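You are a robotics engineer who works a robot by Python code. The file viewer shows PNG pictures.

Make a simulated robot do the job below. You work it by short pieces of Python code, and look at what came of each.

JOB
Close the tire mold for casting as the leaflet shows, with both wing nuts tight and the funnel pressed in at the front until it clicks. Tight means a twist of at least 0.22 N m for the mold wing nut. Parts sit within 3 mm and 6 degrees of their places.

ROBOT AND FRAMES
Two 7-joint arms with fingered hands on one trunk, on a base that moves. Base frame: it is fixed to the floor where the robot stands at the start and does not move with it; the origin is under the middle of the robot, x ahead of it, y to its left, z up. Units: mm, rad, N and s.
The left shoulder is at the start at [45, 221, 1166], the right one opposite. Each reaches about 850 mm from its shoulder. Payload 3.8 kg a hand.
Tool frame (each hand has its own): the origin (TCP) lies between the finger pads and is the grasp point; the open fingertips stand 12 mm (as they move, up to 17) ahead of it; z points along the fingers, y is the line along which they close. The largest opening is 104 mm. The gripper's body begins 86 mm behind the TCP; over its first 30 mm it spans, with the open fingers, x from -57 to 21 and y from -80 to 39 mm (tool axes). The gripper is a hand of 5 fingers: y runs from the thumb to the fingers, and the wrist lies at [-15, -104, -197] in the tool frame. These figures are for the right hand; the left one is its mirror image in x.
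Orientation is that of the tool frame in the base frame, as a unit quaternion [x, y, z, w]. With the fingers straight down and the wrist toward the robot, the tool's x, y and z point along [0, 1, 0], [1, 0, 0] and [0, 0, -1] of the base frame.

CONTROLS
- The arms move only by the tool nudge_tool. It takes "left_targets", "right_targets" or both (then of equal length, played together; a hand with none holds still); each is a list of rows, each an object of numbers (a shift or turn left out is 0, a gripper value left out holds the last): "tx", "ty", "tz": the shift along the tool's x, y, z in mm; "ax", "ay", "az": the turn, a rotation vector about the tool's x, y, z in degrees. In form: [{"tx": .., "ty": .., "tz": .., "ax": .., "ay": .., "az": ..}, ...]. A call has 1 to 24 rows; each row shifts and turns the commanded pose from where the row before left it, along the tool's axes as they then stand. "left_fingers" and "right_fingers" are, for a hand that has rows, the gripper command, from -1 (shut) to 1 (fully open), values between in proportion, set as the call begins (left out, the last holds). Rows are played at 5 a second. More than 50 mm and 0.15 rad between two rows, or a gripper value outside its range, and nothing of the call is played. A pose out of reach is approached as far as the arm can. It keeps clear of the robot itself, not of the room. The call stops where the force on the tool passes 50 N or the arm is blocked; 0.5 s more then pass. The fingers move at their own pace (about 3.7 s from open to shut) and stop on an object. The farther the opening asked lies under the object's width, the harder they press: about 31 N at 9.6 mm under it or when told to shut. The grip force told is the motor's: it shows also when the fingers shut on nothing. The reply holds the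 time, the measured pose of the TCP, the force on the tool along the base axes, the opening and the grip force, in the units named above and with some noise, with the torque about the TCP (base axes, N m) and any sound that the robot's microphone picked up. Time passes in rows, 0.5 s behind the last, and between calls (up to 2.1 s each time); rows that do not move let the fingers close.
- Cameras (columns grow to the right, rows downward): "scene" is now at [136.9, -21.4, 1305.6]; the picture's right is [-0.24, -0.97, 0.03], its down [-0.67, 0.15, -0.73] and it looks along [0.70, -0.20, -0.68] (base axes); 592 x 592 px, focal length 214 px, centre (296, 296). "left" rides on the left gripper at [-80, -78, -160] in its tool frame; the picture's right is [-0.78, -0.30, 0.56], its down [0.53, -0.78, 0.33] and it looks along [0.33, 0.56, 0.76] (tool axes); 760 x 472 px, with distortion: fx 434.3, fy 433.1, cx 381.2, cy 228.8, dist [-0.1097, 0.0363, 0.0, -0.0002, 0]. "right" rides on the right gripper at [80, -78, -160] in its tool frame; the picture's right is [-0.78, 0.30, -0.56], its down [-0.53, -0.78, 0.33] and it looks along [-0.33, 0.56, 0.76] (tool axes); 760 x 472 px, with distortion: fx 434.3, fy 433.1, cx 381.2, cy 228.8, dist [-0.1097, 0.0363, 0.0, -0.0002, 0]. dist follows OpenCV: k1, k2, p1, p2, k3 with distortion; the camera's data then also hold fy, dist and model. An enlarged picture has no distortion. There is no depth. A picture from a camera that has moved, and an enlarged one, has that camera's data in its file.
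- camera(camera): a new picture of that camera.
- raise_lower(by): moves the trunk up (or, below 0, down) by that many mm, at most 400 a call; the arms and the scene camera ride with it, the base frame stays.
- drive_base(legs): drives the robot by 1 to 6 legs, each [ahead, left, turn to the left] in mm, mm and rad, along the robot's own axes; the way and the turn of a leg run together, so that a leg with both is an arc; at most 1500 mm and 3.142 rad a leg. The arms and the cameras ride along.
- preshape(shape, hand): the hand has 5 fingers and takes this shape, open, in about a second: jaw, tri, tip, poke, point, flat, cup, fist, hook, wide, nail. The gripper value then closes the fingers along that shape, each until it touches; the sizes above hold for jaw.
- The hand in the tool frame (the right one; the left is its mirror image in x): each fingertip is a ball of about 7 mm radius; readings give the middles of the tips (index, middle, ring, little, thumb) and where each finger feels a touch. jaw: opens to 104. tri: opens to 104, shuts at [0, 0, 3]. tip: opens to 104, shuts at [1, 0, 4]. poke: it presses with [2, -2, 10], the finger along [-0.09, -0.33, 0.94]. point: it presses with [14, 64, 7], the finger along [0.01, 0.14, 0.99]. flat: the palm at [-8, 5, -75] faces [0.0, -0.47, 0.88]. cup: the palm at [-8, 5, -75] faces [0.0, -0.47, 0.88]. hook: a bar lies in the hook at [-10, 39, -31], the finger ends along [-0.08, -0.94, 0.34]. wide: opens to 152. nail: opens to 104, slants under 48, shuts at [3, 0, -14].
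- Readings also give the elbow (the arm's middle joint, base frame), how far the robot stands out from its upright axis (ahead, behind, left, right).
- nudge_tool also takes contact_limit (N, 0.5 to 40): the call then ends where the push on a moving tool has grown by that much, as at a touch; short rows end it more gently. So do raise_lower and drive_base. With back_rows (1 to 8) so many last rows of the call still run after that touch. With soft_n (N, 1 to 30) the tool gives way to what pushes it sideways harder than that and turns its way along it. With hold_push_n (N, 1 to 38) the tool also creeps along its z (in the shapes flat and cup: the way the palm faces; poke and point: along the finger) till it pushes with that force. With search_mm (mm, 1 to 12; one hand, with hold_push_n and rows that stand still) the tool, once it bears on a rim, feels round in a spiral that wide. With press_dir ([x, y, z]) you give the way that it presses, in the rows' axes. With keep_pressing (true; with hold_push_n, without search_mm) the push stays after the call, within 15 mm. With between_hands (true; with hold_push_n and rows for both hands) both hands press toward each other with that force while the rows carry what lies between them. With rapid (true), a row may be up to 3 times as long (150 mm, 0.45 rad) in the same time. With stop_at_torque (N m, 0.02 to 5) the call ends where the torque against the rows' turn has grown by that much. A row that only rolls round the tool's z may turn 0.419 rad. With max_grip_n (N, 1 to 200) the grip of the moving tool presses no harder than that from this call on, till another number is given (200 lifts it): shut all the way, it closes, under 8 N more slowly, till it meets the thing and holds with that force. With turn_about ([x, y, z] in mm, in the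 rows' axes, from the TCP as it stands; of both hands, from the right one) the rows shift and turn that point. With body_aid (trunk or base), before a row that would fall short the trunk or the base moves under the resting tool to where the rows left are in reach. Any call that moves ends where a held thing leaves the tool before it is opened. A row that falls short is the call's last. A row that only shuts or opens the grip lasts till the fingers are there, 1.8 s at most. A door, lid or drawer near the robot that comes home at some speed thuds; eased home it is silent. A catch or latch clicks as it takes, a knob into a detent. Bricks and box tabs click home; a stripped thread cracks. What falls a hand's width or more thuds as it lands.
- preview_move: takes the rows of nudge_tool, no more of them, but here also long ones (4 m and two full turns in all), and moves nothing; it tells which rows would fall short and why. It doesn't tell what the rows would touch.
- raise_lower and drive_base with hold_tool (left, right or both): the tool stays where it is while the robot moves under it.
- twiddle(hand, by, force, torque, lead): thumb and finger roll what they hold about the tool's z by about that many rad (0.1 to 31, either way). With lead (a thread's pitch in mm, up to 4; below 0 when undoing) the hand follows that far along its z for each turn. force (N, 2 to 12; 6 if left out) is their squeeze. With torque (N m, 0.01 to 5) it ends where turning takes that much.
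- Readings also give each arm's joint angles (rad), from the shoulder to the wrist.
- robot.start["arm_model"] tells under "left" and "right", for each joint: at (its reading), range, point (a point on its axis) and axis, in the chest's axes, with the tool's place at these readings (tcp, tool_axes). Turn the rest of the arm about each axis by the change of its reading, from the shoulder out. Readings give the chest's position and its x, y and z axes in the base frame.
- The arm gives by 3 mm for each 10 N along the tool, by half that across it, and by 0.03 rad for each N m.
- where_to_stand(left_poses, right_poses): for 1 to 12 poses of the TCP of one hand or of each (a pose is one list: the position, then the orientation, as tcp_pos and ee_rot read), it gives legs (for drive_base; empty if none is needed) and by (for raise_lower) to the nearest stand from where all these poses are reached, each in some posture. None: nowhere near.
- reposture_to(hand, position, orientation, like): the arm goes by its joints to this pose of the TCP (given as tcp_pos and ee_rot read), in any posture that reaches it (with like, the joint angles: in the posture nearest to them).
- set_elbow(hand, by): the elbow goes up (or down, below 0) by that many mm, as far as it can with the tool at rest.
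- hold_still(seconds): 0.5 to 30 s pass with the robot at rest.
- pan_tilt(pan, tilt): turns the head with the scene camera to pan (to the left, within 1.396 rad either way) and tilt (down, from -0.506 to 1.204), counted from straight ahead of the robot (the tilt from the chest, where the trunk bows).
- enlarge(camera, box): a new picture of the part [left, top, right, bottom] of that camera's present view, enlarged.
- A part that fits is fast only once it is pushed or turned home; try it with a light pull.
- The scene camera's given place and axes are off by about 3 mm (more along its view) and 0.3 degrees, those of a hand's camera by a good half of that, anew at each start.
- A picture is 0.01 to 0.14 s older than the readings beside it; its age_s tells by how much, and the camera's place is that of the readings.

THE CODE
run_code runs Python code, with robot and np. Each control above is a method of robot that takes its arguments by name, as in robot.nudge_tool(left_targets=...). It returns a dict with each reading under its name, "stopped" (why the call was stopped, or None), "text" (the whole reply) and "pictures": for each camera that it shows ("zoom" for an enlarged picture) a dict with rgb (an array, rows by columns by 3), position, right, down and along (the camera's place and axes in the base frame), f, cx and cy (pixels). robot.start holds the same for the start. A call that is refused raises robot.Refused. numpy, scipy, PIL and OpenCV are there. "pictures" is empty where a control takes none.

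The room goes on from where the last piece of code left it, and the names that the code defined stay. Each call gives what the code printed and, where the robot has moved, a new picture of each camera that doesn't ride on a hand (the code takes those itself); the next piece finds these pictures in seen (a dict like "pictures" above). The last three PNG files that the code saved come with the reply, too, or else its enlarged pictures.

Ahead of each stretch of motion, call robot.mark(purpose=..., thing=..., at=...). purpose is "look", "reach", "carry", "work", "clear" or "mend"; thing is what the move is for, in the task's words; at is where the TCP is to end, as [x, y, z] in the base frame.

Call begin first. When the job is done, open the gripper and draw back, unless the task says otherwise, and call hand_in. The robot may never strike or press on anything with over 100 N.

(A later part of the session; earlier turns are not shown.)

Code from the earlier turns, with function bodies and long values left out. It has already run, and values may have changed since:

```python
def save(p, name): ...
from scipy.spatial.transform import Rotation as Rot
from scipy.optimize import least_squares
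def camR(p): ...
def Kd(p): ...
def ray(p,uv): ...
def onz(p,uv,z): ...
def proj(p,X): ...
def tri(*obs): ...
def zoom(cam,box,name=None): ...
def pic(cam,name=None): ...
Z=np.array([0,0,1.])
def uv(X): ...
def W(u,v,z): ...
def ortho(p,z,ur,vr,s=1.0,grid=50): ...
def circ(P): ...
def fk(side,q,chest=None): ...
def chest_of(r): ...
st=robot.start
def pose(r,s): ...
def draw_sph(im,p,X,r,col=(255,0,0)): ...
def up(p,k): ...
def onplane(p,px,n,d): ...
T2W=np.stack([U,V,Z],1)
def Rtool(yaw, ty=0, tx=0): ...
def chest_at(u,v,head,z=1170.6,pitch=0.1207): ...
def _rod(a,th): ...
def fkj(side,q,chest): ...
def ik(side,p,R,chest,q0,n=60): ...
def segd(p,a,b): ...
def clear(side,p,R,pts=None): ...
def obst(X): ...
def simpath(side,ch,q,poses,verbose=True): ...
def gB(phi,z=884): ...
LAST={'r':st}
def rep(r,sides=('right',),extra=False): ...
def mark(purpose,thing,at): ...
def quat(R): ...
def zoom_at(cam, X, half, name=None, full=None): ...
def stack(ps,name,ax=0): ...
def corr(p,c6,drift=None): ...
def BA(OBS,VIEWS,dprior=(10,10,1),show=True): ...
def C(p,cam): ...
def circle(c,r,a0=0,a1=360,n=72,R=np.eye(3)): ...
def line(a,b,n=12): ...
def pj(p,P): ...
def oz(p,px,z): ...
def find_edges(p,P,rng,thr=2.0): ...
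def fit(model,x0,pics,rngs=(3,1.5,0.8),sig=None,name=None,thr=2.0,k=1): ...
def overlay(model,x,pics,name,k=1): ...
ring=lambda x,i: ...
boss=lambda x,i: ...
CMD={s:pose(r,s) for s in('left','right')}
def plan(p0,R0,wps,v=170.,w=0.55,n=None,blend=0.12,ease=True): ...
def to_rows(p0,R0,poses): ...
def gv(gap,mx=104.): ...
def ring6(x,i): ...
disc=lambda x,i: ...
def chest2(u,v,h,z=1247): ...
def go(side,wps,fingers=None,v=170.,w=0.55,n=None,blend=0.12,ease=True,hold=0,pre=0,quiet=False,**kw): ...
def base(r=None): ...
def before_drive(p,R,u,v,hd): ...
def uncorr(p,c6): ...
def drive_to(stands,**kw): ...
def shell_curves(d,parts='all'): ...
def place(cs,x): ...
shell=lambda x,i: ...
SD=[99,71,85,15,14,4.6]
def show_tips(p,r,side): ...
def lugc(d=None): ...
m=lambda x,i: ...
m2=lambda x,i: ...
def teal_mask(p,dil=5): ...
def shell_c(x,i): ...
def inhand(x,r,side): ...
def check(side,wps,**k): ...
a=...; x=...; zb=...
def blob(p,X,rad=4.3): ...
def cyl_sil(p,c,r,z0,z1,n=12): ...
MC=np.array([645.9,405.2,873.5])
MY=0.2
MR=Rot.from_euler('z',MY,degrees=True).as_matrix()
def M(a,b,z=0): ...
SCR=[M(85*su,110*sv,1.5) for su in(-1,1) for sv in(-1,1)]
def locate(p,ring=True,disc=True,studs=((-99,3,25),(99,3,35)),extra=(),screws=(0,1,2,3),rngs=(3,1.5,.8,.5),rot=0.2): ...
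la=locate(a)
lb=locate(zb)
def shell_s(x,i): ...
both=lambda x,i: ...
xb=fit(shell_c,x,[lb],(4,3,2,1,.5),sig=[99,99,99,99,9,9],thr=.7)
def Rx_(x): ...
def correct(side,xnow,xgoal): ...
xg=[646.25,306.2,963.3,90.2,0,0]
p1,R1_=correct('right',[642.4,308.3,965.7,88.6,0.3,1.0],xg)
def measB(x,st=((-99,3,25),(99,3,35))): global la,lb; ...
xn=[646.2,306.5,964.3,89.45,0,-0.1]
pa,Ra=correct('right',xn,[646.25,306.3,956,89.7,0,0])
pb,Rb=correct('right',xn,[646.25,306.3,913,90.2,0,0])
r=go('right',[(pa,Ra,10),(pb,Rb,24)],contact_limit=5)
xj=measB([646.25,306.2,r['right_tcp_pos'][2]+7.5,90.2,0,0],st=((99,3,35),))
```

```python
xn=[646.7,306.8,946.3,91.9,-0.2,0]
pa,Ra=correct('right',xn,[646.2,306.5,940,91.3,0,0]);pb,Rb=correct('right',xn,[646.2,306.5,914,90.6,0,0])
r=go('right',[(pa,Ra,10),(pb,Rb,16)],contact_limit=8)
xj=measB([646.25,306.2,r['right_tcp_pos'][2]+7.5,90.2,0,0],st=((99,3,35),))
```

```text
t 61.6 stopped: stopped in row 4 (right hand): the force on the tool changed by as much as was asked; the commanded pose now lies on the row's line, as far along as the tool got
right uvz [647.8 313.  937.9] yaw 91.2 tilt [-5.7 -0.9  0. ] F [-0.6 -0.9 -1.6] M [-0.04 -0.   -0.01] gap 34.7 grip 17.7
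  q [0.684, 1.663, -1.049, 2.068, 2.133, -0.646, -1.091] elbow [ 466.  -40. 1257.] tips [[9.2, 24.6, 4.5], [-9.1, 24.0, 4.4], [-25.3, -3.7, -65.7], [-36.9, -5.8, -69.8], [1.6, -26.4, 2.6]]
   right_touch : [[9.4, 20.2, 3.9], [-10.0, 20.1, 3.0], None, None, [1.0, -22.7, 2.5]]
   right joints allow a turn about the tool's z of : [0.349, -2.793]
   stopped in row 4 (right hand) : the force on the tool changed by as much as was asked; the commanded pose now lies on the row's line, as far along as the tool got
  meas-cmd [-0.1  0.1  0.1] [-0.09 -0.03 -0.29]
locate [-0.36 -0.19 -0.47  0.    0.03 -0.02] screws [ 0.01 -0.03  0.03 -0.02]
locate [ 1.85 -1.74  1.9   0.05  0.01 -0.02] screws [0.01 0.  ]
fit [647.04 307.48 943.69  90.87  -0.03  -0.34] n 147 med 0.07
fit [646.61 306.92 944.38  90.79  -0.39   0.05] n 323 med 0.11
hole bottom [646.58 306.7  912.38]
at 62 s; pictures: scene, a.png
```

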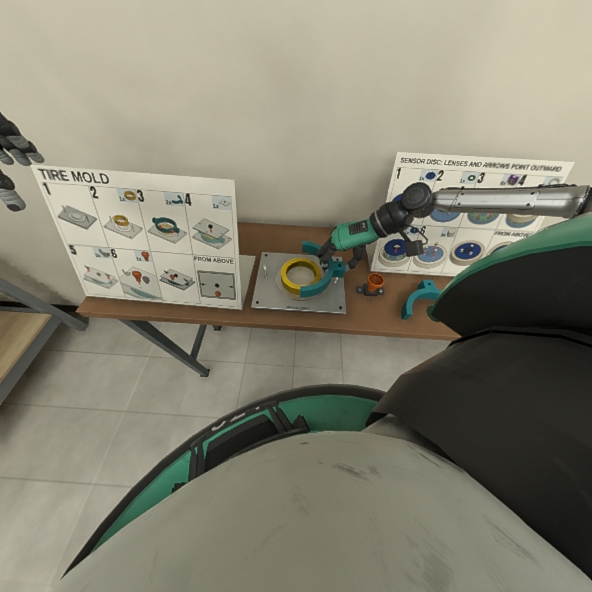

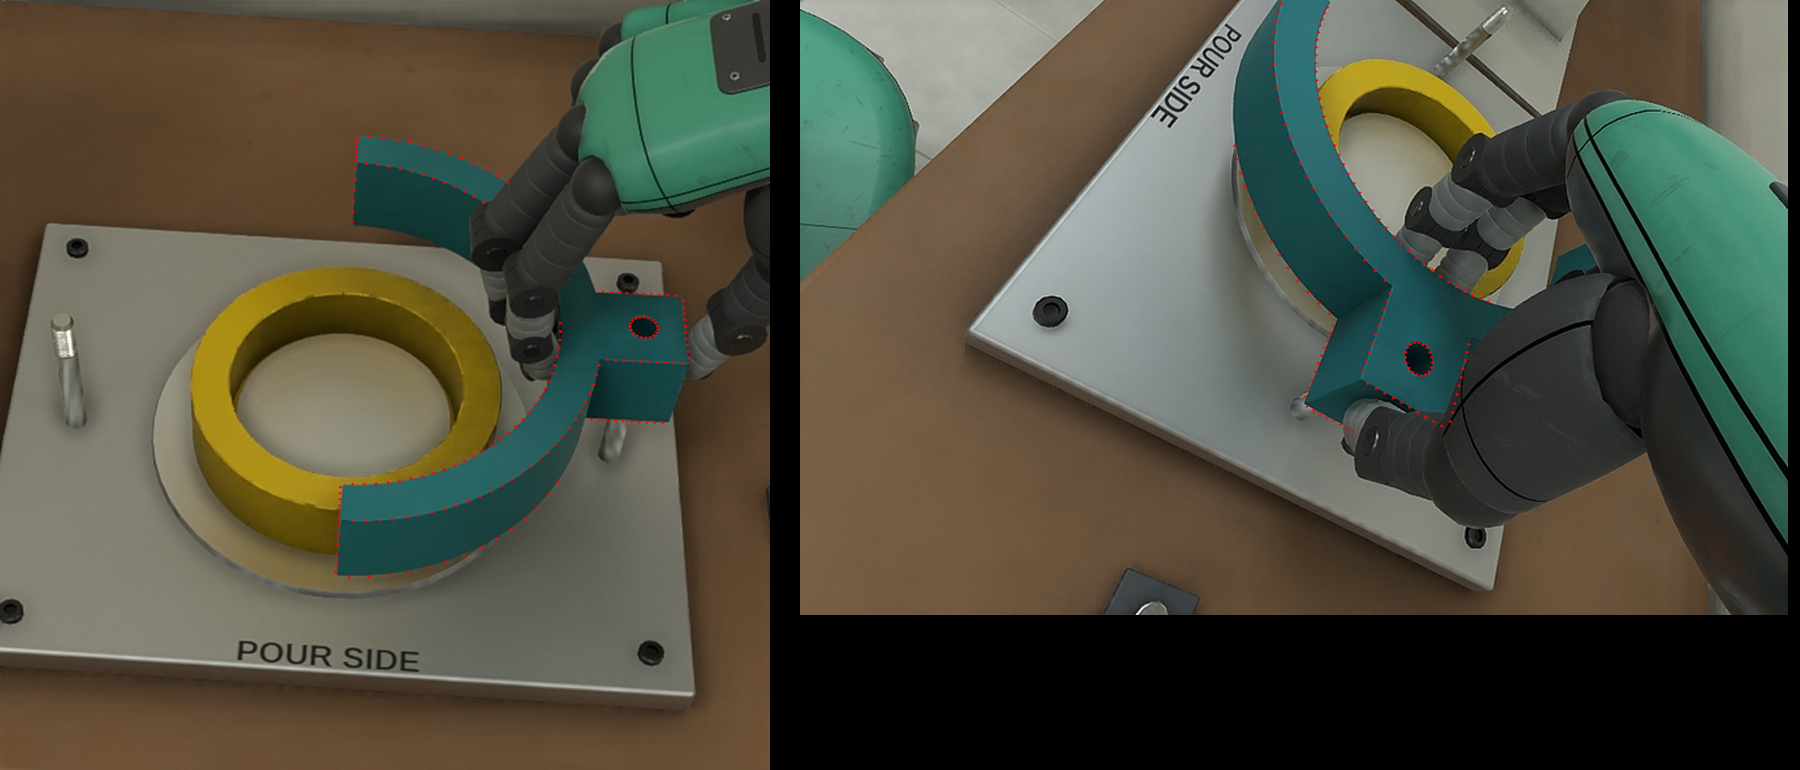

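```python
r=robot.hold_still(seconds=0.5);LAST['r']=r;print(uv(r['right_mean force']) if 'right_mean force' in r else r['text'],uv(r['right_tcp_pos']))
z1=C(zoom_at('right',W(*M(0,99,35)),32),'right');z2=C(zoom_at('right',W(*M(0,-99,30)),35),'right');z3=C(zoom_at('scene',W(*M(0,-99,35)),50),'scene')
stack([z1,z2,z3],'a.png',1)
```

```text
[-0.71  0.04 -1.2 ] [647.88 312.95 938.3 ]
at 62 s; pictures: scene
```

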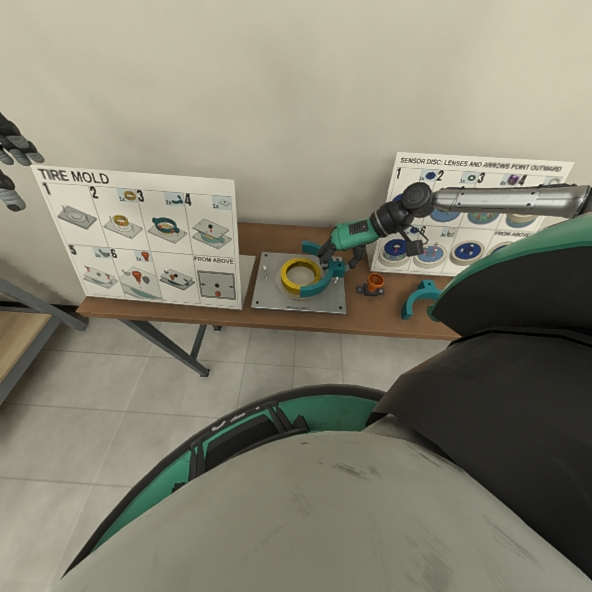

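```python
stack([z1,z2],'b.png',1)
p0,R0=CMD['right'];pa=p0+W(-1.1,-0.3,0)
r=go('right',[(pa,R0,2.5),(pa-5*Z,R0,8),(pa-30*Z,R0,18)],contact_limit=8,blend=0.03)
xj=measB([646.25,306.2,r['right_tcp_pos'][2]+7,90.2,0,0],st=((99,3,35),))
```

```text
t 65.2 stopped: None
right uvz [645.5 313.1 907.3] yaw 91.2 tilt [-5.7 -0.9  0. ] F [ 0.3  0.1 -0.4] M [-0.09  0.01  0.02] gap 34.2 grip 18.4
  q [0.648, 1.618, -1.084, 2.032, 2.119, -0.599, -1.134] elbow [ 471.  -36. 1244.] tips [[9.2, 24.6, 4.5], [-9.1, 24.0, 4.4], [-25.3, -3.7, -65.7], [-36.9, -5.8, -69.8], [0.2, -27.1, 3.2]]
   right_touch : [[9.6, 20.9, 3.8], [-9.9, 20.5, 3.8], None, None, [0.3, -22.9, 3.4]]
   right joints allow a turn about the tool's z of : [0.349, -2.793]
  meas-cmd [-1.3  0.5 -0.5] [-0.09 -0.03 -0.29]
locate [-0.09 -0.13 -0.47  0.    0.01 -0.02] screws [ 0.01 -0.01  0.01 -0.01]
locate [-0.27 -1.17  1.42  0.14  0.03 -0.06] screws [-0.03  0.05 -0.01 -0.04]
fit [645.63 307.42 914.58  91.54  -0.14  -0.49] n 145 med 0.07
fit [645.52 306.89 914.97  91.71   0.08   0.03] n 324 med 0.11
hole bottom [645.51 306.93 882.97]
at 65 s; pictures: scene, b.png, a.png
```

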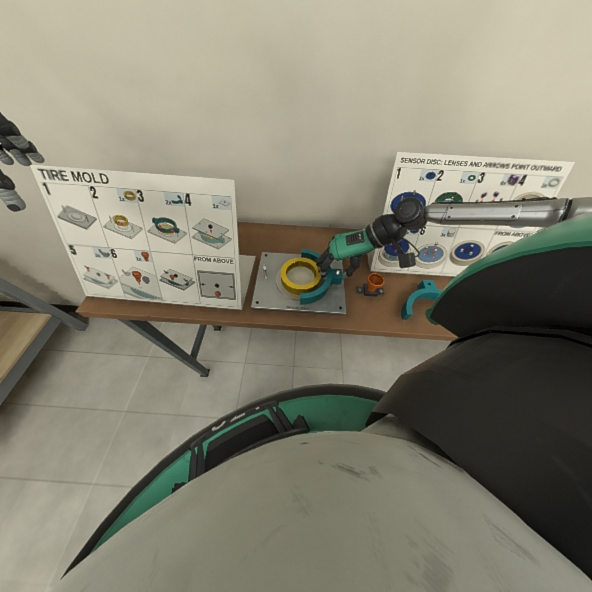

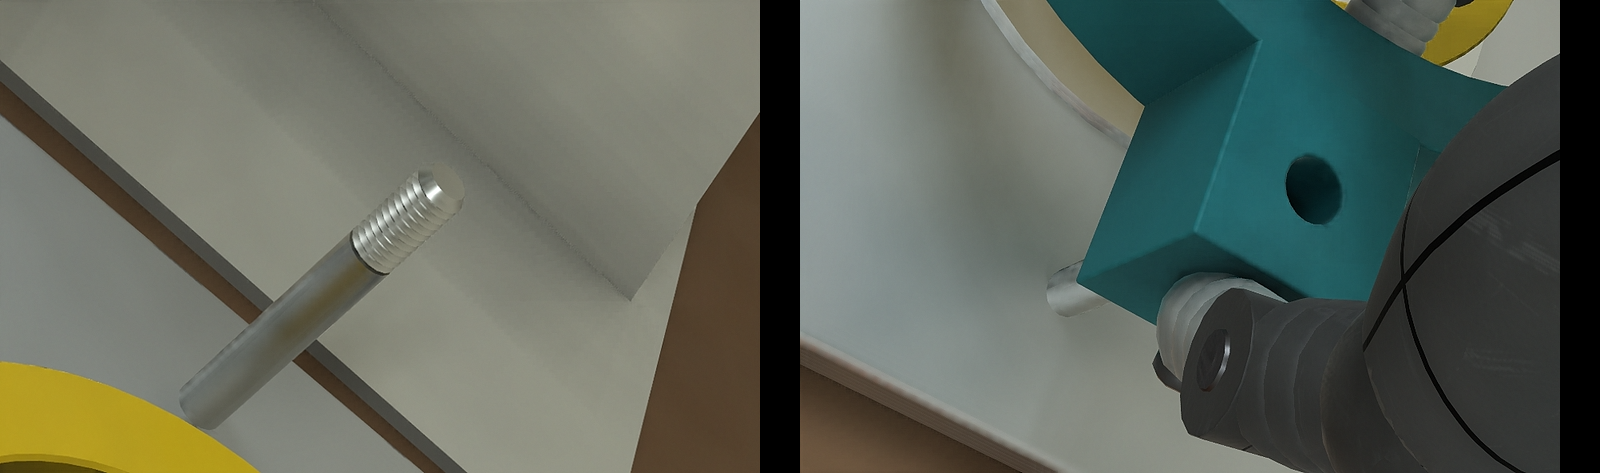

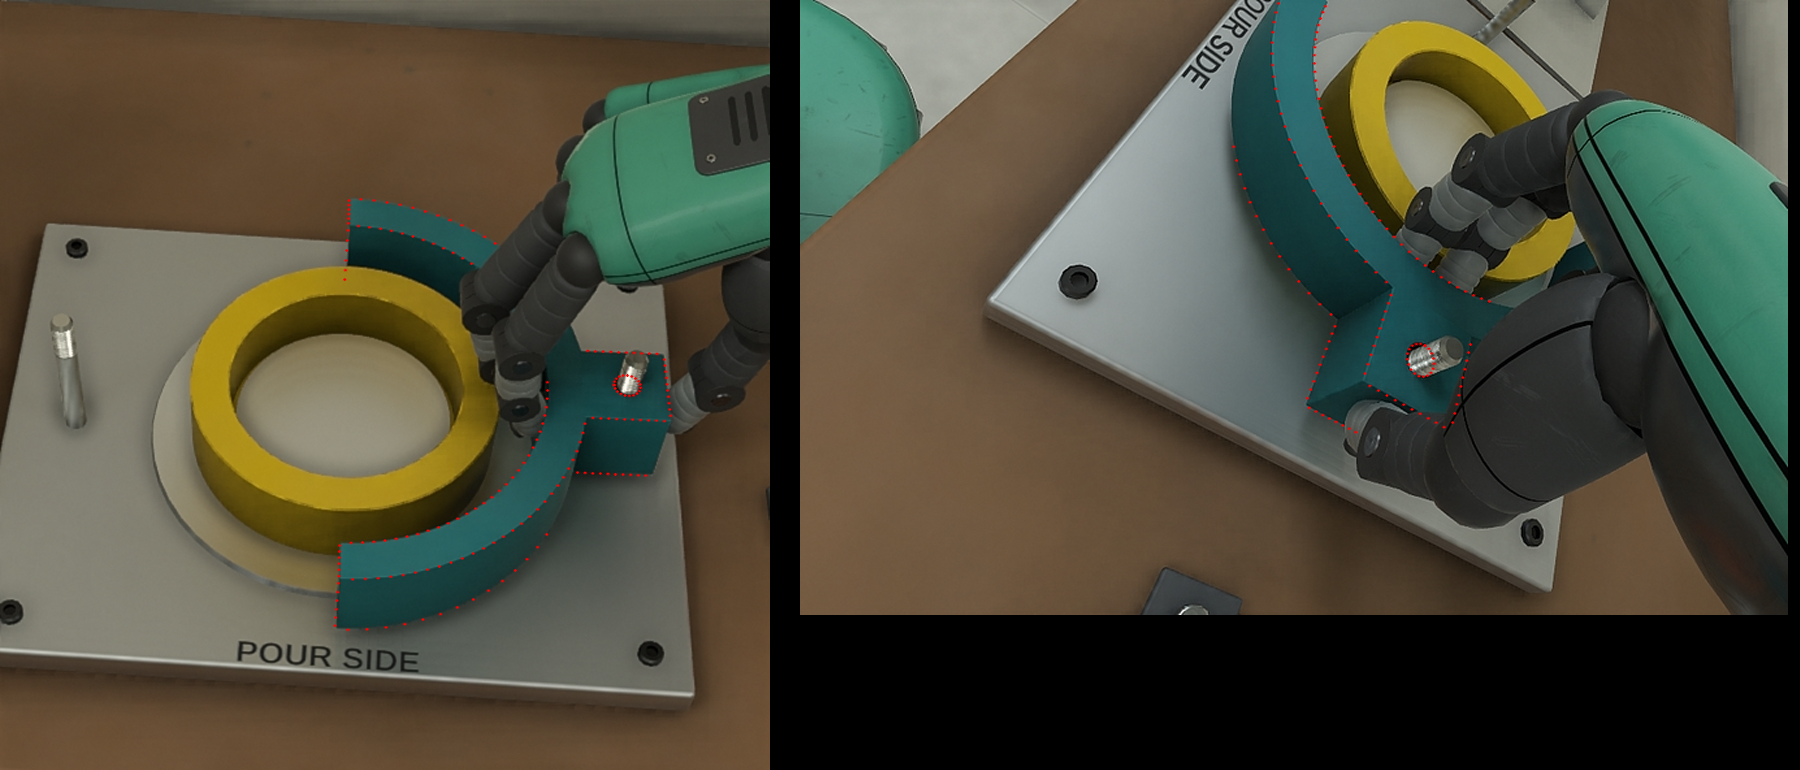

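```python
def ctr(x): return place([np.array([[99,0,-32.]])],x)[0][0]
pa,Ra=correct('right',[645.55,307,914.8,91.65,0,0],[646.0,306.6,909.5,90.1,0,0])
r=go('right',[(pa,Ra,10)],contact_limit=8)
xj=measB([646.25,306.2,r['right_tcp_pos'][2]+7,90.2,0,0],st=((99,3,35),));print('centre',ctr(xj))
```

```text
t 66.2 stopped: None
right uvz [645.2 312.4 903.3] yaw 89.6 tilt [-6.3 -1.1  0.1] F [ 0.5 -2.9  2.4] M [ 0.09 -0.07 -0.04] gap 34.5 grip 18.0
  q [0.637, 1.62, -1.094, 2.032, 2.128, -0.562, -1.136] elbow [ 474.  -34. 1241.] tips [[9.2, 24.6, 4.5], [-9.1, 24.0, 4.4], [-25.3, -3.7, -65.7], [-36.9, -5.8, -69.8], [1.1, -27.5, 3.3]]
   right_touch : [[9.3, 19.5, 4.8], [-9.0, 25.0, 2.3], None, None, [1.3, -22.9, 3.6]]
   right joints allow a turn about the tool's z of : [0.175, -2.793]
  meas-cmd [-2.1  0.2  0.8] [ 0.53 -0.21 -0.36]
locate [-0.09 -0.35 -0.43 -0.01  0.01 -0.01] screws [ 0.01 -0.01  0.01 -0.01]
locate [-0.69  0.13  2.44  0.   -0.01  0.01] screws [-0.03  0.01  0.   -0.02]
fit [645.87 306.78 909.62  89.45   0.48  -0.95] n 144 med 0.08
fit [645.55 306.13 910.17  89.57   0.71  -0.36] n 322 med 0.09
hole bottom [645.75 306.53 878.17]
centre [646.5  405.52 879.4 ]
at 66 s; pictures: scene, a.png
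```

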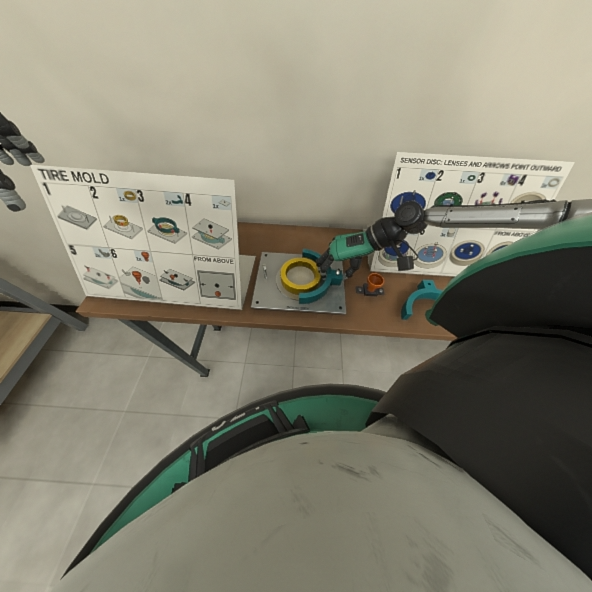

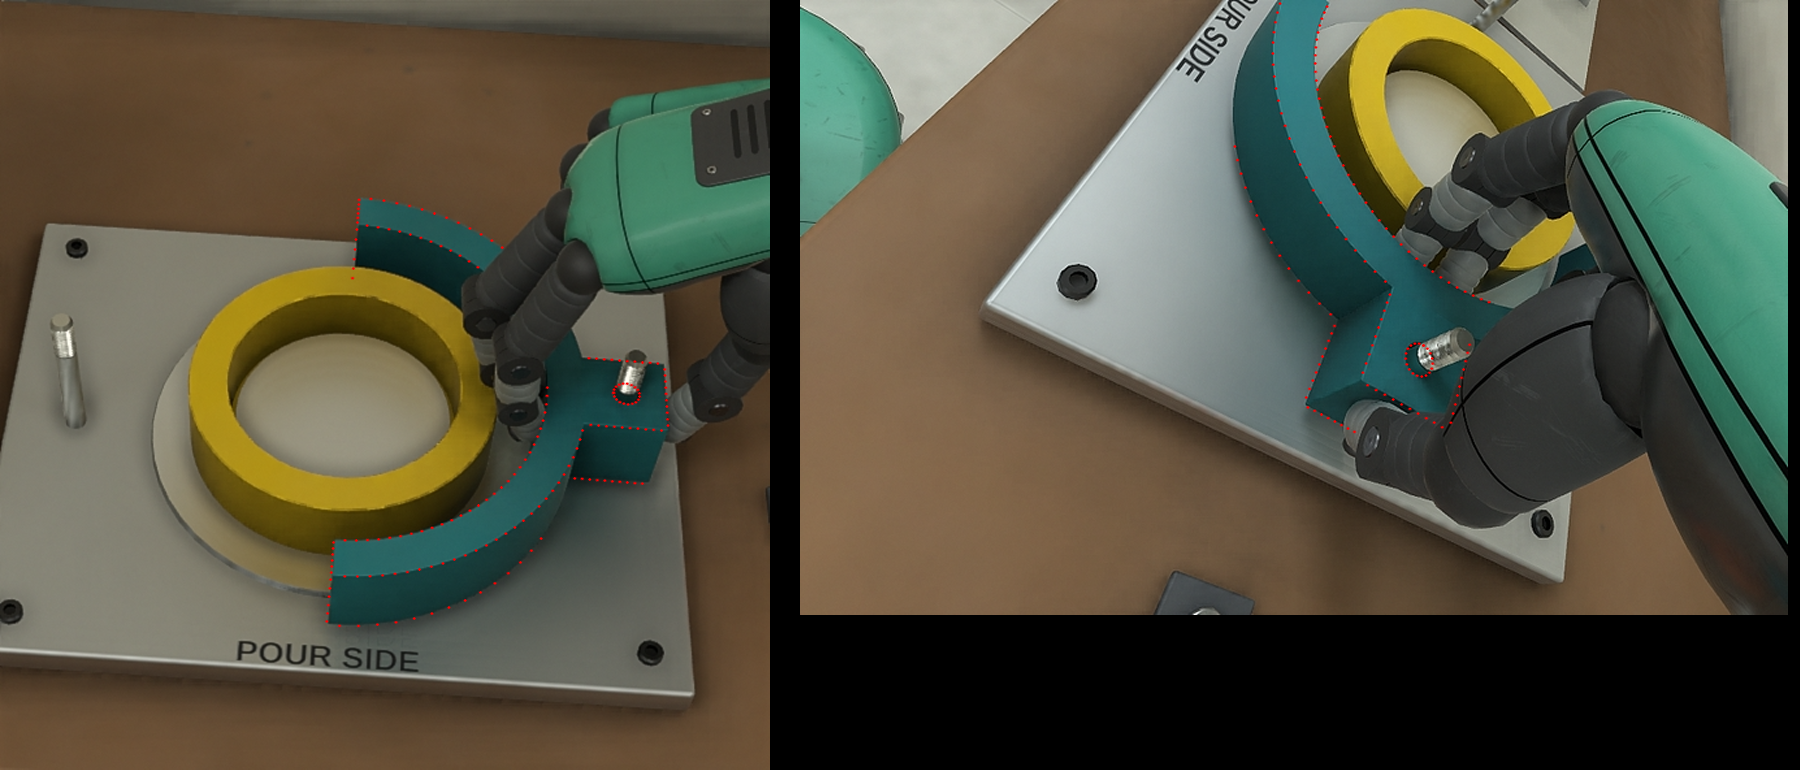

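```python
p0,R0=CMD['right']
mark('clear','shell half',p0+50*Z)
r=go('right',[(p0+W(0,0,2.4),R0)],n=3,fingers=gv(46))
xj=measB([646.25,306.2,906,90.2,0,0],st=((99,3,35),));print('centre',ctr(xj))
```

```text
t 67.9 stopped: None
right uvz [647.4 311.7 903.2] yaw 89.5 tilt [-6.3 -1.1  0.1] F [ 1.  -4.4  2. ] M [ 0.05  0.   -0.04] gap 47.3 grip 0.0
  q [0.639, 1.623, -1.093, 2.032, 2.129, -0.565, -1.133] elbow [ 474.  -34. 1241.] tips [[8.8, 30.1, 3.8], [-8.5, 29.1, 3.4], [-25.3, -3.7, -65.7], [-36.9, -5.8, -69.8], [1.5, -33.4, 3.4]]
   right_touch : [None, [-6.6, 37.7, 4.8], None, None, None]
   right joints allow a turn about the tool's z of : [0.175, -2.793]
  meas-cmd [ 0.  -0.6 -1.7] [ 0.53 -0.21 -0.48]
locate [-0.13 -0.27 -0.51 -0.    0.01 -0.01] screws [-0.   -0.01  0.01 -0.01]
locate [-0.36 -1.3   1.81  0.06 -0.07 -0.05] screws [-0.  0.]
fit [647.01 306.31 906.27  86.82   0.44   1.05] n 148 med 0.09
fit [646.53 305.56 907.14  86.78   0.54   1.45] n 324 med 0.09
hole bottom [645.72 305.86 875.15]
centre [651.29 404.7  875.94]
at 68 s; pictures: scene, a.png
```

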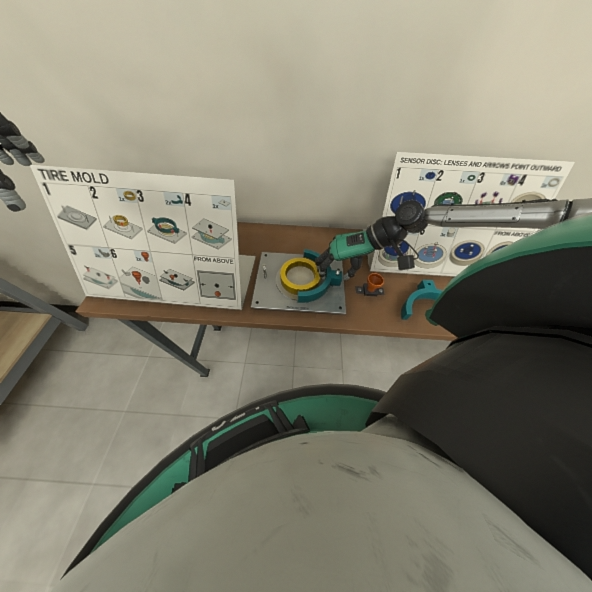

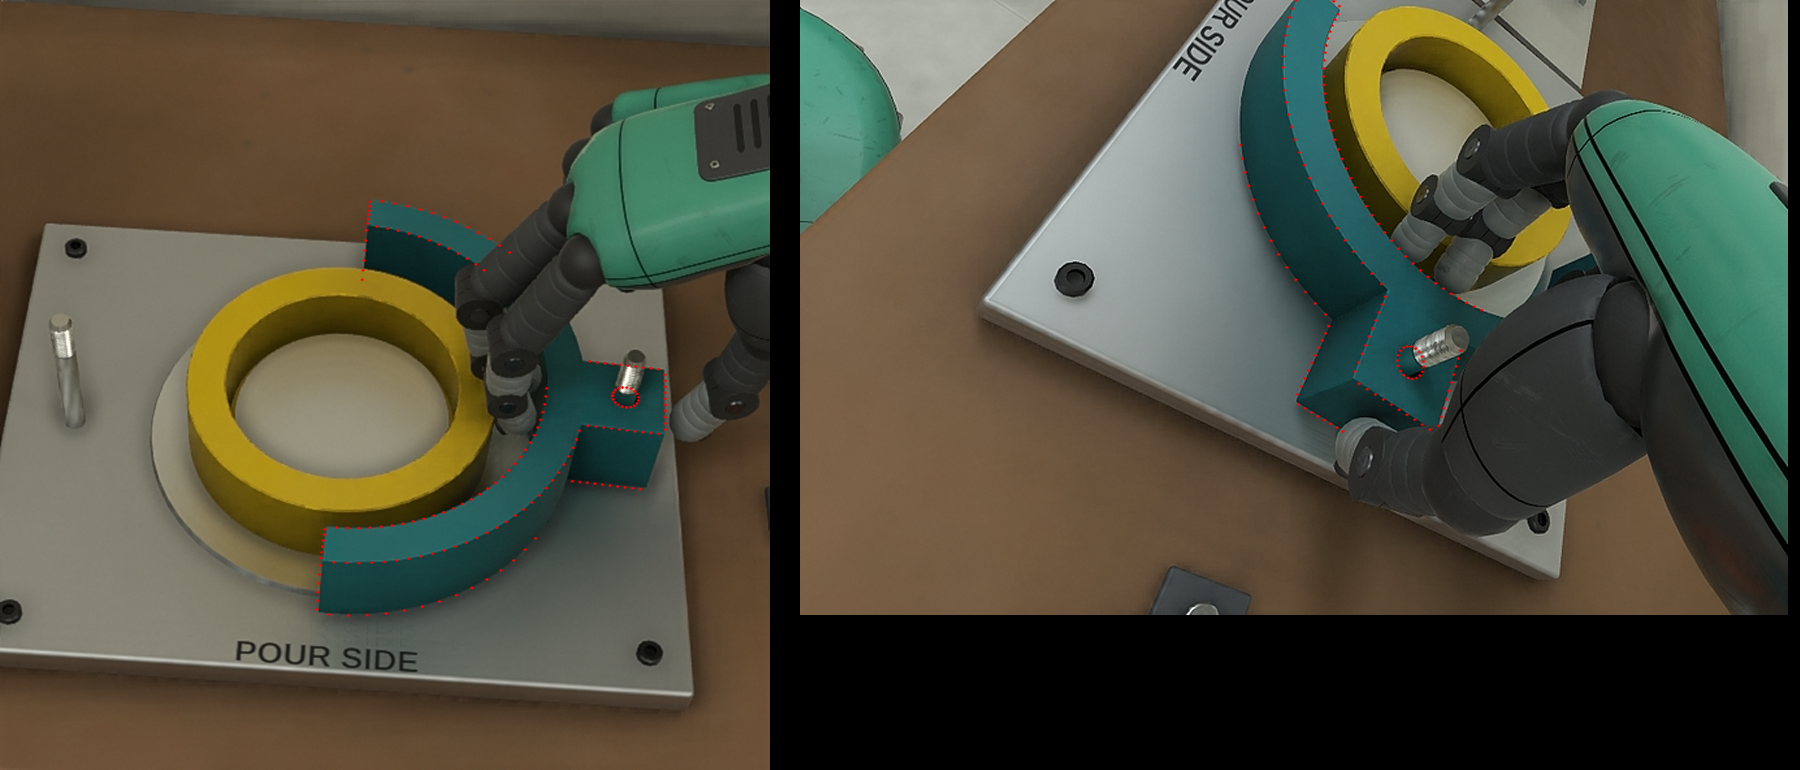

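```python
p0,R0=CMD['right']
mark('mend','shell half',p0)
r=go('right',[],hold=3,fingers=gv(28),max_grip_n=14)
xj=measB([646.25,306.2,907,89,0,0],st=((99,3,35),));print('centre',ctr(xj))
```

```text
t 69.4 stopped: None
right uvz [647.6 313.5 904.1] yaw 89.5 tilt [-6.1 -0.9  0. ] F [ 0.3 -0.7  0. ] M [-0.02  0.01 -0.02] gap 36.3 grip 14.0
  q [0.639, 1.621, -1.091, 2.032, 2.124, -0.569, -1.129] elbow [ 474.  -34. 1241.] tips [[9.1, 25.1, 4.2], [-9.3, 24.8, 3.8], [-24.2, -7.1, -63.1], [-36.3, -8.1, -68.5], [-1.2, -26.8, 3.3]]
   left_mean force : [-0.06, 0.04, 0.04]
   right_mean force : [-0.26, -1.4, 0.67]
   right_touch : [[9.9, 20.5, 3.6], [-10.6, 21.6, 2.9], None, None, [-1.5, -22.3, 2.9]]
   right joints allow a turn about the tool's z of : [0.175, -2.793]
  meas-cmd [ 0.3  1.3 -0.8] [ 0.39  0.   -0.47]
locate [-0.1  -0.29 -0.43 -0.01  0.   -0.01] screws [ 0.   -0.01  0.01 -0.01]
locate [ 0.28 -1.64  2.65  0.05 -0.03 -0.1 ] screws [-0.02  0.01  0.01 -0.03]
fit [646.31 307.52 905.71  89.79  -0.42  -0.46] n 149 med 0.08
fit [645.96 306.9  906.27  89.85  -0.21   0.05] n 325 med 0.10
hole bottom [645.93 306.78 874.27]
centre [646.19 405.78 873.9 ]
at 69 s; pictures: scene, a.png
```

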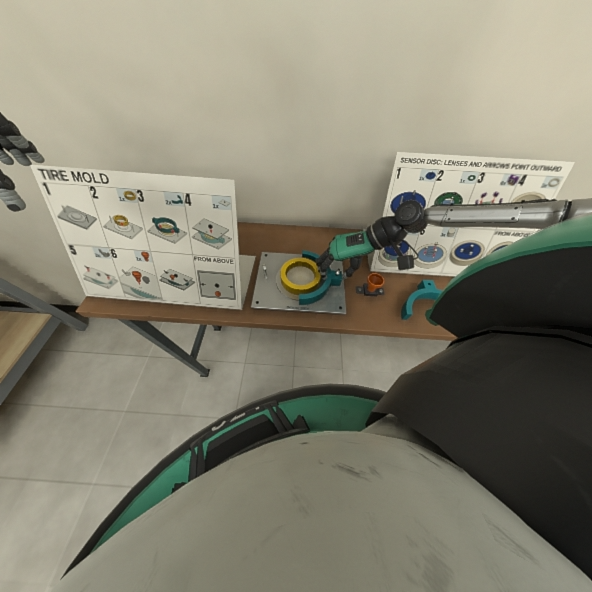

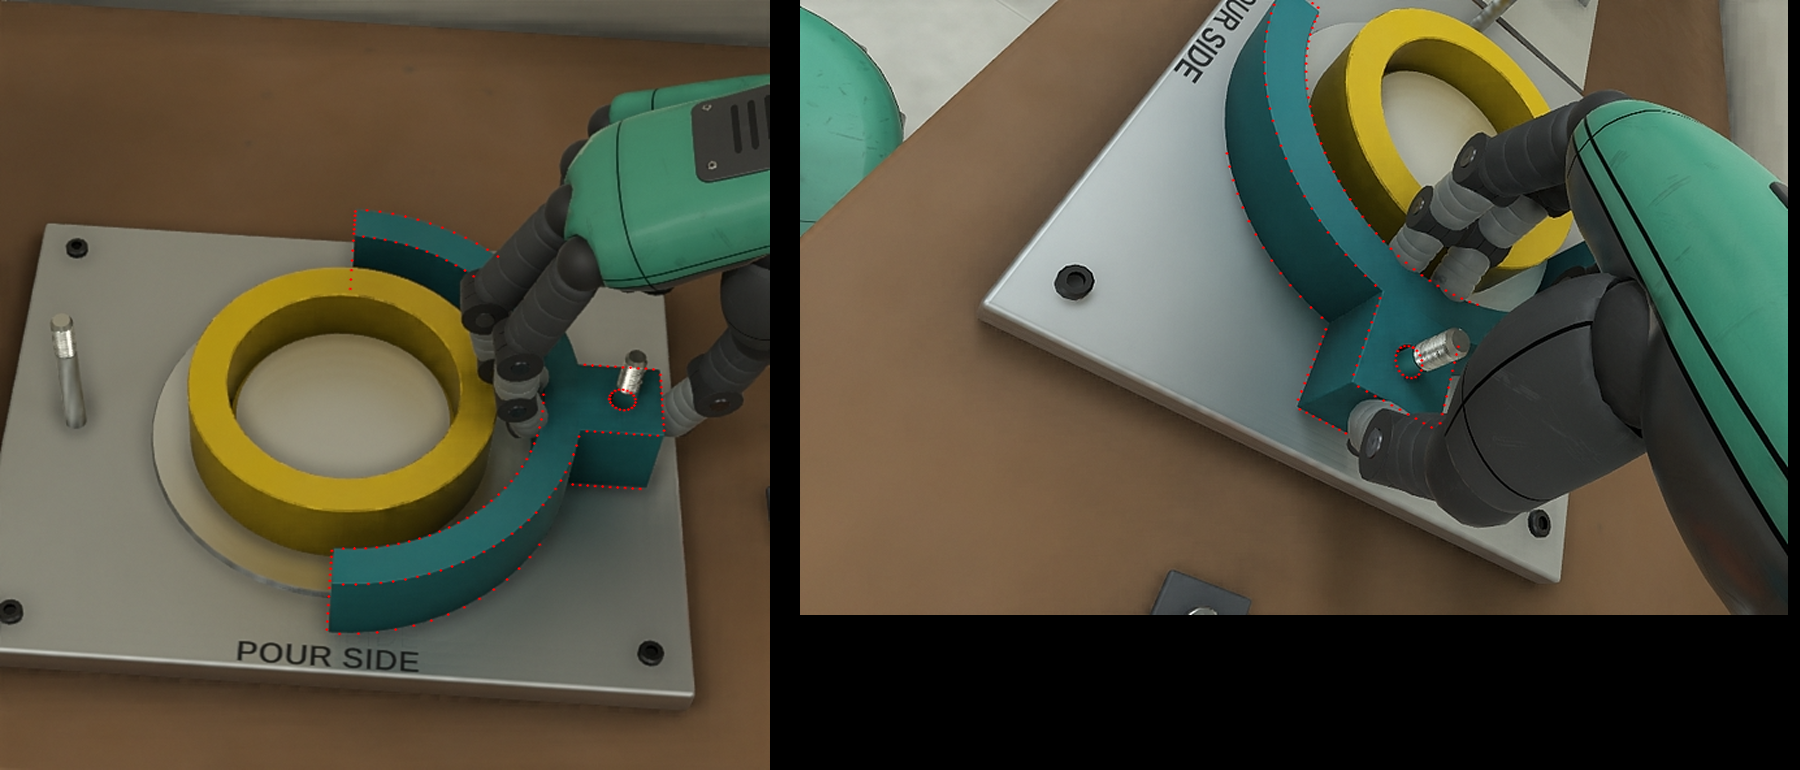

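```python
p0,R0=CMD['right']
mark('clear','shell half',p0+W(0,-10,45))
r=go('right',[(p0+W(0,-2.2,0),R0)],n=1,quiet=True)
r=go('right',[(p0+W(0,-3,3),R0,8),(p0+W(0,-3,45),R0,70)],fingers=gv(46),ease=False)
a=C(zoom_at('scene',W(645,400,900),125),'scene');la=locate(a,studs=((99,3,35),))
m=lambda x,i:place(shell_curves(SD)[:3]+shell_curves(SD)[5:8]+[line([x[6],71,0],[x[6],85,0],8),line([x[6],-71,0],[x[6],-85,0],8)],x[:6])
xB=fit(m,[646.2,306.2,905.5,90.2,0,0,99],[la],(3,2,1,.5),sig=[99,99,1e-3,99,9,9,9],thr=.7);print(ctr(xB))
a2=C(zoom_at('scene',W(600,48,885),125),'scene')
xA=fit(shell,[645,48.5,893,181.3,0,0],[a2],(4,3,2,1,.5),sig=[99,99,1e-3,99,1e-3,1e-3],thr=.7)
overlay(lambda x,i:shell([xB,xA][i],i),xB,[la,a2],'a.png',1.3)
ch=chest_of(r);qc=np.array(r['right_joint angles'])
def swivel(side,q,ch,dz):
    p,R,pts,_=fkj(side,q,ch);z1=pts[3][2]+dz
    for k in range(200):
        _,_,pts,J=fkj(side,q,ch)
        if abs(pts[3][2]-z1)<3:break
        n=np.linalg.svd(J)[2][-1];d=fkj(side,q+0.02*n,ch)[2][3][2]-pts[3][2]
        q,e,_=ik(side,p,R,ch,q+0.02*n*np.sign(d*(z1-pts[3][2])))
    return q
for dz in (0,-60,-110):
    print(dz)
    simpath('right',ch,swivel('right',qc,ch,dz),[('mid',W(650,170,960),Rtool(46,0,0)),('Aup',W(639,49,930),Rtool(1,0,3)),('A',W(639,49,890),Rtool(1,0,3)),('Aup',W(645,65,965),Rtool(5,0,3)),('mid',W(685,290,980),Rtool(50,0,3)),('pl up',W(646,497,965),Rtool(90,0,3)),('pl',W(646,497,903),Rtool(90,0,3))])
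```

```text
t 71.6 stopped: None
right uvz [645.6 310.7 949. ] yaw 89.5 tilt [-6.2 -1.   0.1] F [0.7 0.3 0.5] M [-0.01  0.01 -0.02] gap 45.7 grip 0.1
  q [0.682, 1.712, -1.037, 2.103, 2.168, -0.63, -1.084] elbow [ 455.  -44. 1268.] tips [[9.0, 30.2, 4.6], [-8.8, 29.9, 4.1], [-24.8, -7.0, -57.5], [-36.0, -8.8, -63.7], [-0.2, -30.0, 2.9]]
   right joints allow a turn about the tool's z of : [0.349, -2.793]
  meas-cmd [-1.8  1.4 -0.9] [ 0.41 -0.11 -0.47]
locate [-0.59  0.19 -0.6   0.04  0.06 -0.03] screws [-0.03  0.    0.03 -0.03 -0.02  0.01]
fit [645.84 305.66 905.5   90.19   0.19   0.02  98.71] n 160 med 0.08
[645.49 404.76 873.83]
fit [645.61  49.5  893.   181.34   0.     0.  ] n 128 med 0.08
0
   mid 0.000 [ 0.52  2.21 -1.16  2.28  2.25 -0.17 -0.65] elbow [ 385.  -36. 1387.] (64, 'f4', 'leaf2') [(67, 'f4', 'leaf2'), (73, 'k4', 'leaf2'), (76, 'f1', 'leaf2')]
   Aup 0.000 [ 0.09  2.38 -1.19  2.28  2.64  0.29 -0.34] elbow [ 425.   20. 1439.] (54, 'f1', 'leaf2') [(54, 'f1', 'leaf2'), (83, 'f4', 'leaf2'), (84, 'k1', 'leaf2')]
   A 0.000 [ 0.    2.25 -1.16  2.22  2.65  0.38 -0.38] elbow [ 450.    7. 1407.] (35, 'f1', 'leaf2') [(35, 'f1', 'leaf2'), (65, 'f4', 'leaf2'), (65, 'k1', 'leaf2')]
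   Aup 0.001 [ 0.16  2.48 -1.15  2.32  2.62  0.18 -0.34] elbow [ 402.   31. 1460.] (39, 'f1', 'leaf2') [(65, 'f1', 'leaf2'), (92, 'f4', 'leaf2'), (95, 'k4', 'leaf2')]
   mid 0.000 [-0.21  2.41 -0.37  2.23  2.54 -0.03 -0.48] elbow [ 484.   74. 1442.] (55, 'f4', 'leaf2') [(84, 'f4', 'leaf2'), (91, 'palm', 'leaf2'), (92, 'k4', 'leaf2')]
   pl up 0.000 [-0.83  2.49  0.46  1.93  2.46 -0.3  -0.68] elbow [ 573.  165. 1377.] (8, 'f1', 'leaf1') [(8, 'f1', 'leaf1'), (8, 'k1', 'leaf1'), (13, 'palm', 'leaf1')]
   pl 0.000 [-1.02  2.52  0.48  1.86  2.43 -0.19 -0.72] elbow [ 591.  183. 1340.] (7, 'k1', 'leaf1') [(18, 'k1', 'leaf1'), (24, 'palm', 'leaf1'), (36, 'f1', 'leaf1')]
-60
   mid 0.000 [ 1.98  2.26 -2.08  2.28  1.42 -0.92 -0.28] elbow [ 299.  -73. 1173.] (64, 'f4', 'leaf2') [(67, 'f4', 'leaf2'), (73, 'k4', 'leaf2'), (76, 'f1', 'leaf2')]
   Aup 0.000 [ 1.97  2.52 -2.08  2.28  0.94 -0.98  0.41] elbow [ 229.  -55. 1156.] (54, 'f1', 'leaf2') [(54, 'f1', 'leaf2'), (83, 'f4', 'leaf2'), (84, 'k1', 'leaf2')]
   A 0.000 [ 2.    2.51 -2.21  2.22  0.85 -0.89  0.42] elbow [ 232.  -53. 1147.] (35, 'f1', 'leaf2') [(35, 'f1', 'leaf2'), (65, 'f4', 'leaf2'), (65, 'k1', 'leaf2')]
   Aup 0.001 [ 1.96  2.48 -1.98  2.32  1.05 -1.05  0.36] elbow [ 240.  -60. 1163.] (39, 'f1', 'leaf2') [(65, 'f1', 'leaf2'), (92, 'f4', 'leaf2'), (95, 'k4', 'leaf2')]
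   mid 0.000 [ 2.09  1.76 -2.21  2.23  1.3  -0.9   0.18] elbow [ 438.  -53. 1215.] (55, 'f4', 'leaf2') [(84, 'f4', 'leaf2'), (91, 'palm', 'leaf2'), (92, 'k4', 'leaf2')]
   pl up 0.000 [ 1.92  0.95 -2.16  1.93  1.77 -0.61 -0.25] elbow [ 585.  105. 1286.] (8, 'f1', 'leaf1') [(8, 'f1', 'leaf1'), (8, 'k1', 'leaf1'), (13, 'palm', 'leaf1')]
   pl 0.000 [ 1.8   0.89 -2.2   1.86  1.7  -0.48 -0.25] elbow [ 594.  122. 1264.] (7, 'k1', 'leaf1') [(18, 'k1', 'leaf1'), (24, 'palm', 'leaf1'), (36, 'f1', 'leaf1')]
-110
   mid 0.000 [ 2.13  2.32 -2.15  2.28  1.37 -1.02 -0.3 ] elbow [ 294.  -63. 1143.] (64, 'f4', 'leaf2') [(67, 'f4', 'leaf2'), (73, 'k4', 'leaf2'), (76, 'f1', 'leaf2')]
   Aup 0.001 [ 2.02  2.54 -2.1   2.28  0.93 -1.02  0.37] elbow [ 226.  -49. 1143.] (54, 'f1', 'leaf2') [(54, 'f1', 'leaf2'), (83, 'f4', 'leaf2'), (84, 'k1', 'leaf2')]
   A 0.000 [ 2.05  2.54 -2.22  2.22  0.84 -0.93  0.38] elbow [ 228.  -46. 1134.] (35, 'f1', 'leaf2') [(35, 'f1', 'leaf2'), (65, 'f4', 'leaf2'), (65, 'k1', 'leaf2')]
   Aup 0.001 [ 2.02  2.5  -2.    2.32  1.03 -1.09  0.34] elbow [ 238.  -56. 1150.] (39, 'f1', 'leaf2') [(65, 'f1', 'leaf2'), (92, 'f4', 'leaf2'), (95, 'k4', 'leaf2')]
   mid 0.000 [ 2.18  1.77 -2.28  2.23  1.29 -0.92  0.17] elbow [ 437.  -53. 1210.] (55, 'f4', 'leaf2') [(84, 'f4', 'leaf2'), (91, 'palm', 'leaf2'), (92, 'k4', 'leaf2')]
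   pl up 0.000 [ 1.97  0.93 -2.21  1.93  1.81 -0.58 -0.26] elbow [ 585.  109. 1294.] (8, 'f1', 'leaf1') [(8, 'f1', 'leaf1'), (8, 'k1', 'leaf1'), (13, 'palm', 'leaf1')]
   pl 0.000 [ 1.85  0.87 -2.26  1.86  1.74 -0.45 -0.26] elbow [ 594.  127. 1272.] (7, 'k1', 'leaf1') [(18, 'k1', 'leaf1'), (24, 'palm', 'leaf1'), (36, 'f1', 'leaf1')]
at 72 s; pictures: scene, a.png
```

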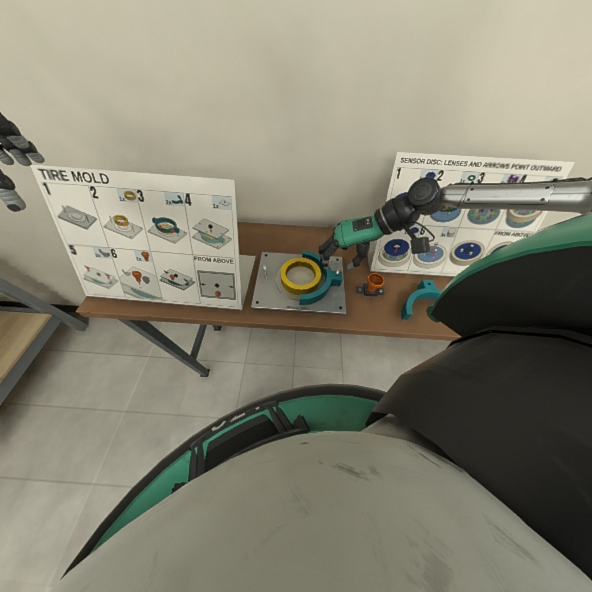

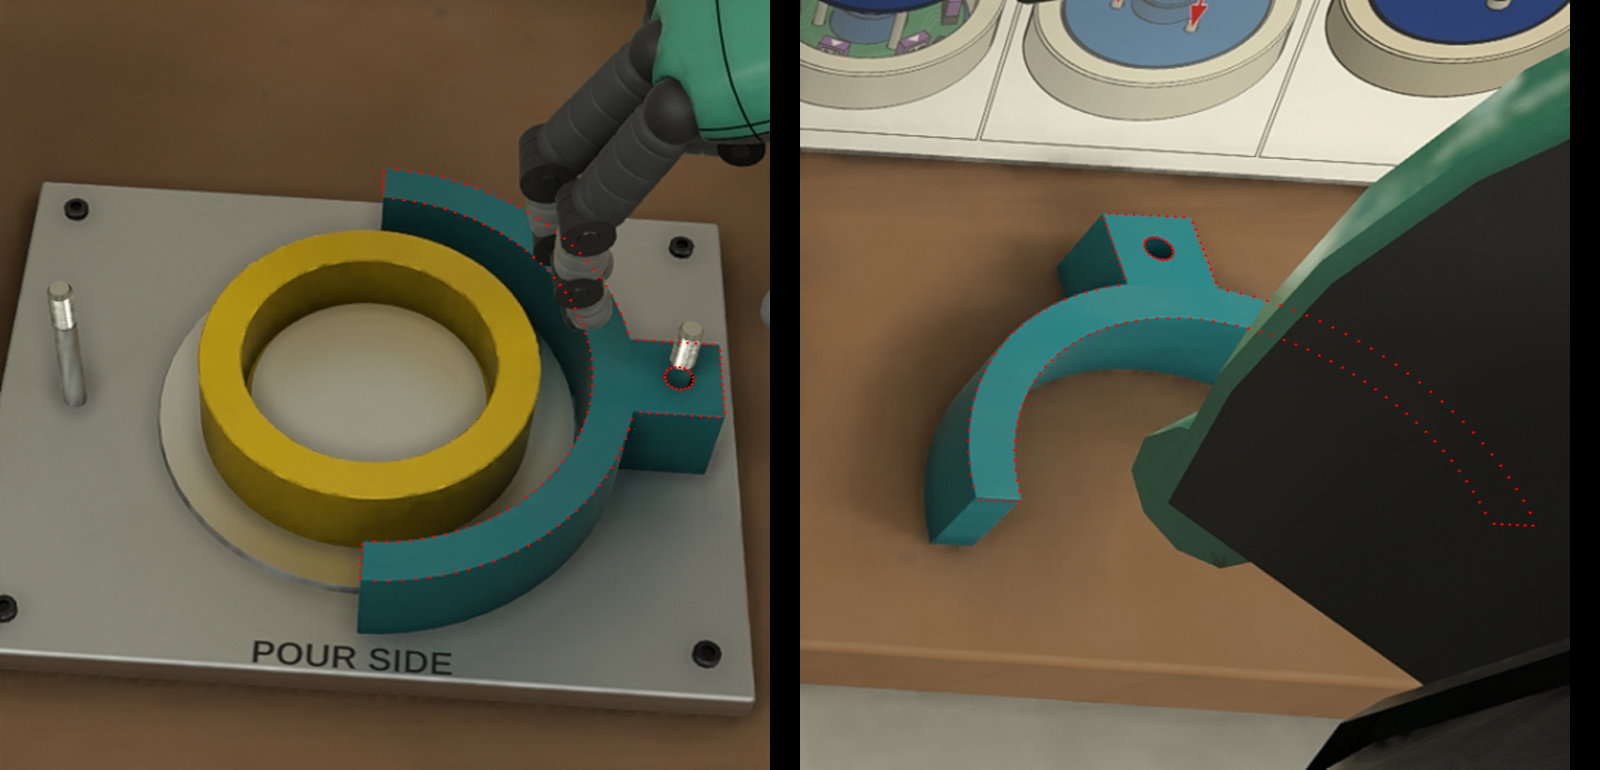

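```python
def prev(side,poses):
    pv=robot.preview_move(**{side+'_targets':to_rows(*CMD[side],poses)});print([l for l in pv['text'].split('\n') if l.split(':')[0] not in st][0])
RA=Rtool(1.3,0,3);pA=W(645.6-6.8,49.3,890.2)
seq=[(W(650,200,958),Rtool(50,0,0)),(pA+45*Z,RA),(pA,RA),(W(645,65,965),Rtool(5,0,3)),(W(685,290,980),Rtool(50,0,3)),(W(646,497,965),Rtool(90,0,3)),(W(646,497,903),Rtool(90,0,3))]
prev('right',seq)
check('right',seq[:2])
```

```text
every row is in reach
rows 16 max step 18.7 mm 0.104 rad ik 0.001 [ 0.02  2.42 -1.16  2.29  2.5   0.31 -0.17] [(('f1', 'leaf2'), 56), (('f4', 'leaf2'), 64), (('k4', 'leaf2'), 71), (('palm', 'leaf2'), 86)]
every row is in reach
at 72 s; pictures: scene
```

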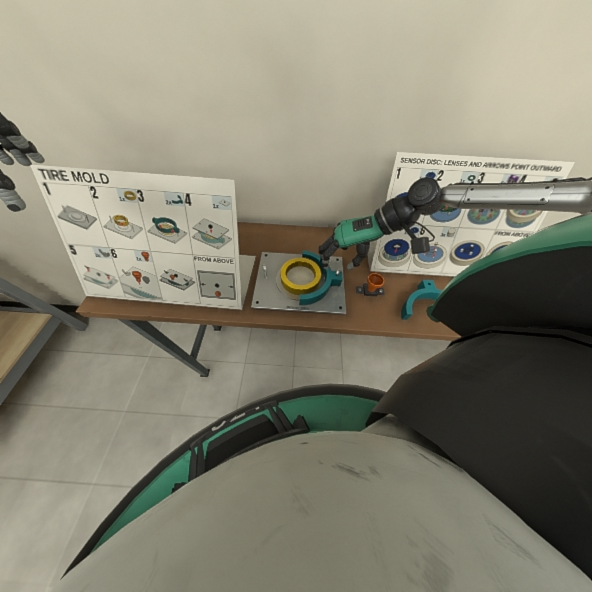

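```python
wps=[(W(648,280,957),Rtool(78,0,-4)),(W(650,190,958),Rtool(48,0,0)),(pA+W(0,8,45),Rtool(4,0,3)),(pA+20*Z,RA,60)]
mark('reach','second shell half',pA)
if check('right',wps):
    r=go('right',wps,fingers=gv(58))
    zb=C(zoom('right',[60,100,660,472]),'right')
    x=fit(shell,xA,[zb],(4,3,2,1,.5),sig=[99,99,99,99,1e-3,1e-3],thr=.7)
    overlay(shell,x,[show_tips(zb,r,'right')],'a.png',1.4)
```

```text
rows 17 max step 19.3 mm 0.110 rad ik 0.000 [-0.04  2.34 -1.14  2.26  2.54  0.37 -0.21] [(('f1', 'leaf2'), 45), (('f4', 'leaf2'), 64), (('k4', 'leaf2'), 71), (('k1', 'leaf2'), 75)]
every row is in reach
t 75.4 stopped: None
right uvz [635.4  49.6 907.8] yaw 0.7 tilt [3.2 0.4 0. ] F [-0.1 -0.   0.1] M [ 0.05 -0.03  0.01] gap 56.1 grip 0.0
  q [-0.028, 2.344, -1.148, 2.262, 2.538, 0.368, -0.208] elbow [ 449.   24. 1427.] tips [[10.2, 36.4, 4.5], [-8.9, 37.2, 3.7], [-24.0, -6.9, -55.6], [-36.2, -8.5, -62.1], [-0.2, -37.3, 3.0]]
   right joints allow a turn about the tool's z of : [0.349, -0.175]
  meas-cmd [-3.4  0.3 -2.4] [ 0.42  0.17 -0.62]
fit [647.5   48.73 893.99 181.02   0.     0.  ] n 149 med 0.08
at 75 s; pictures: scene, a.png
```

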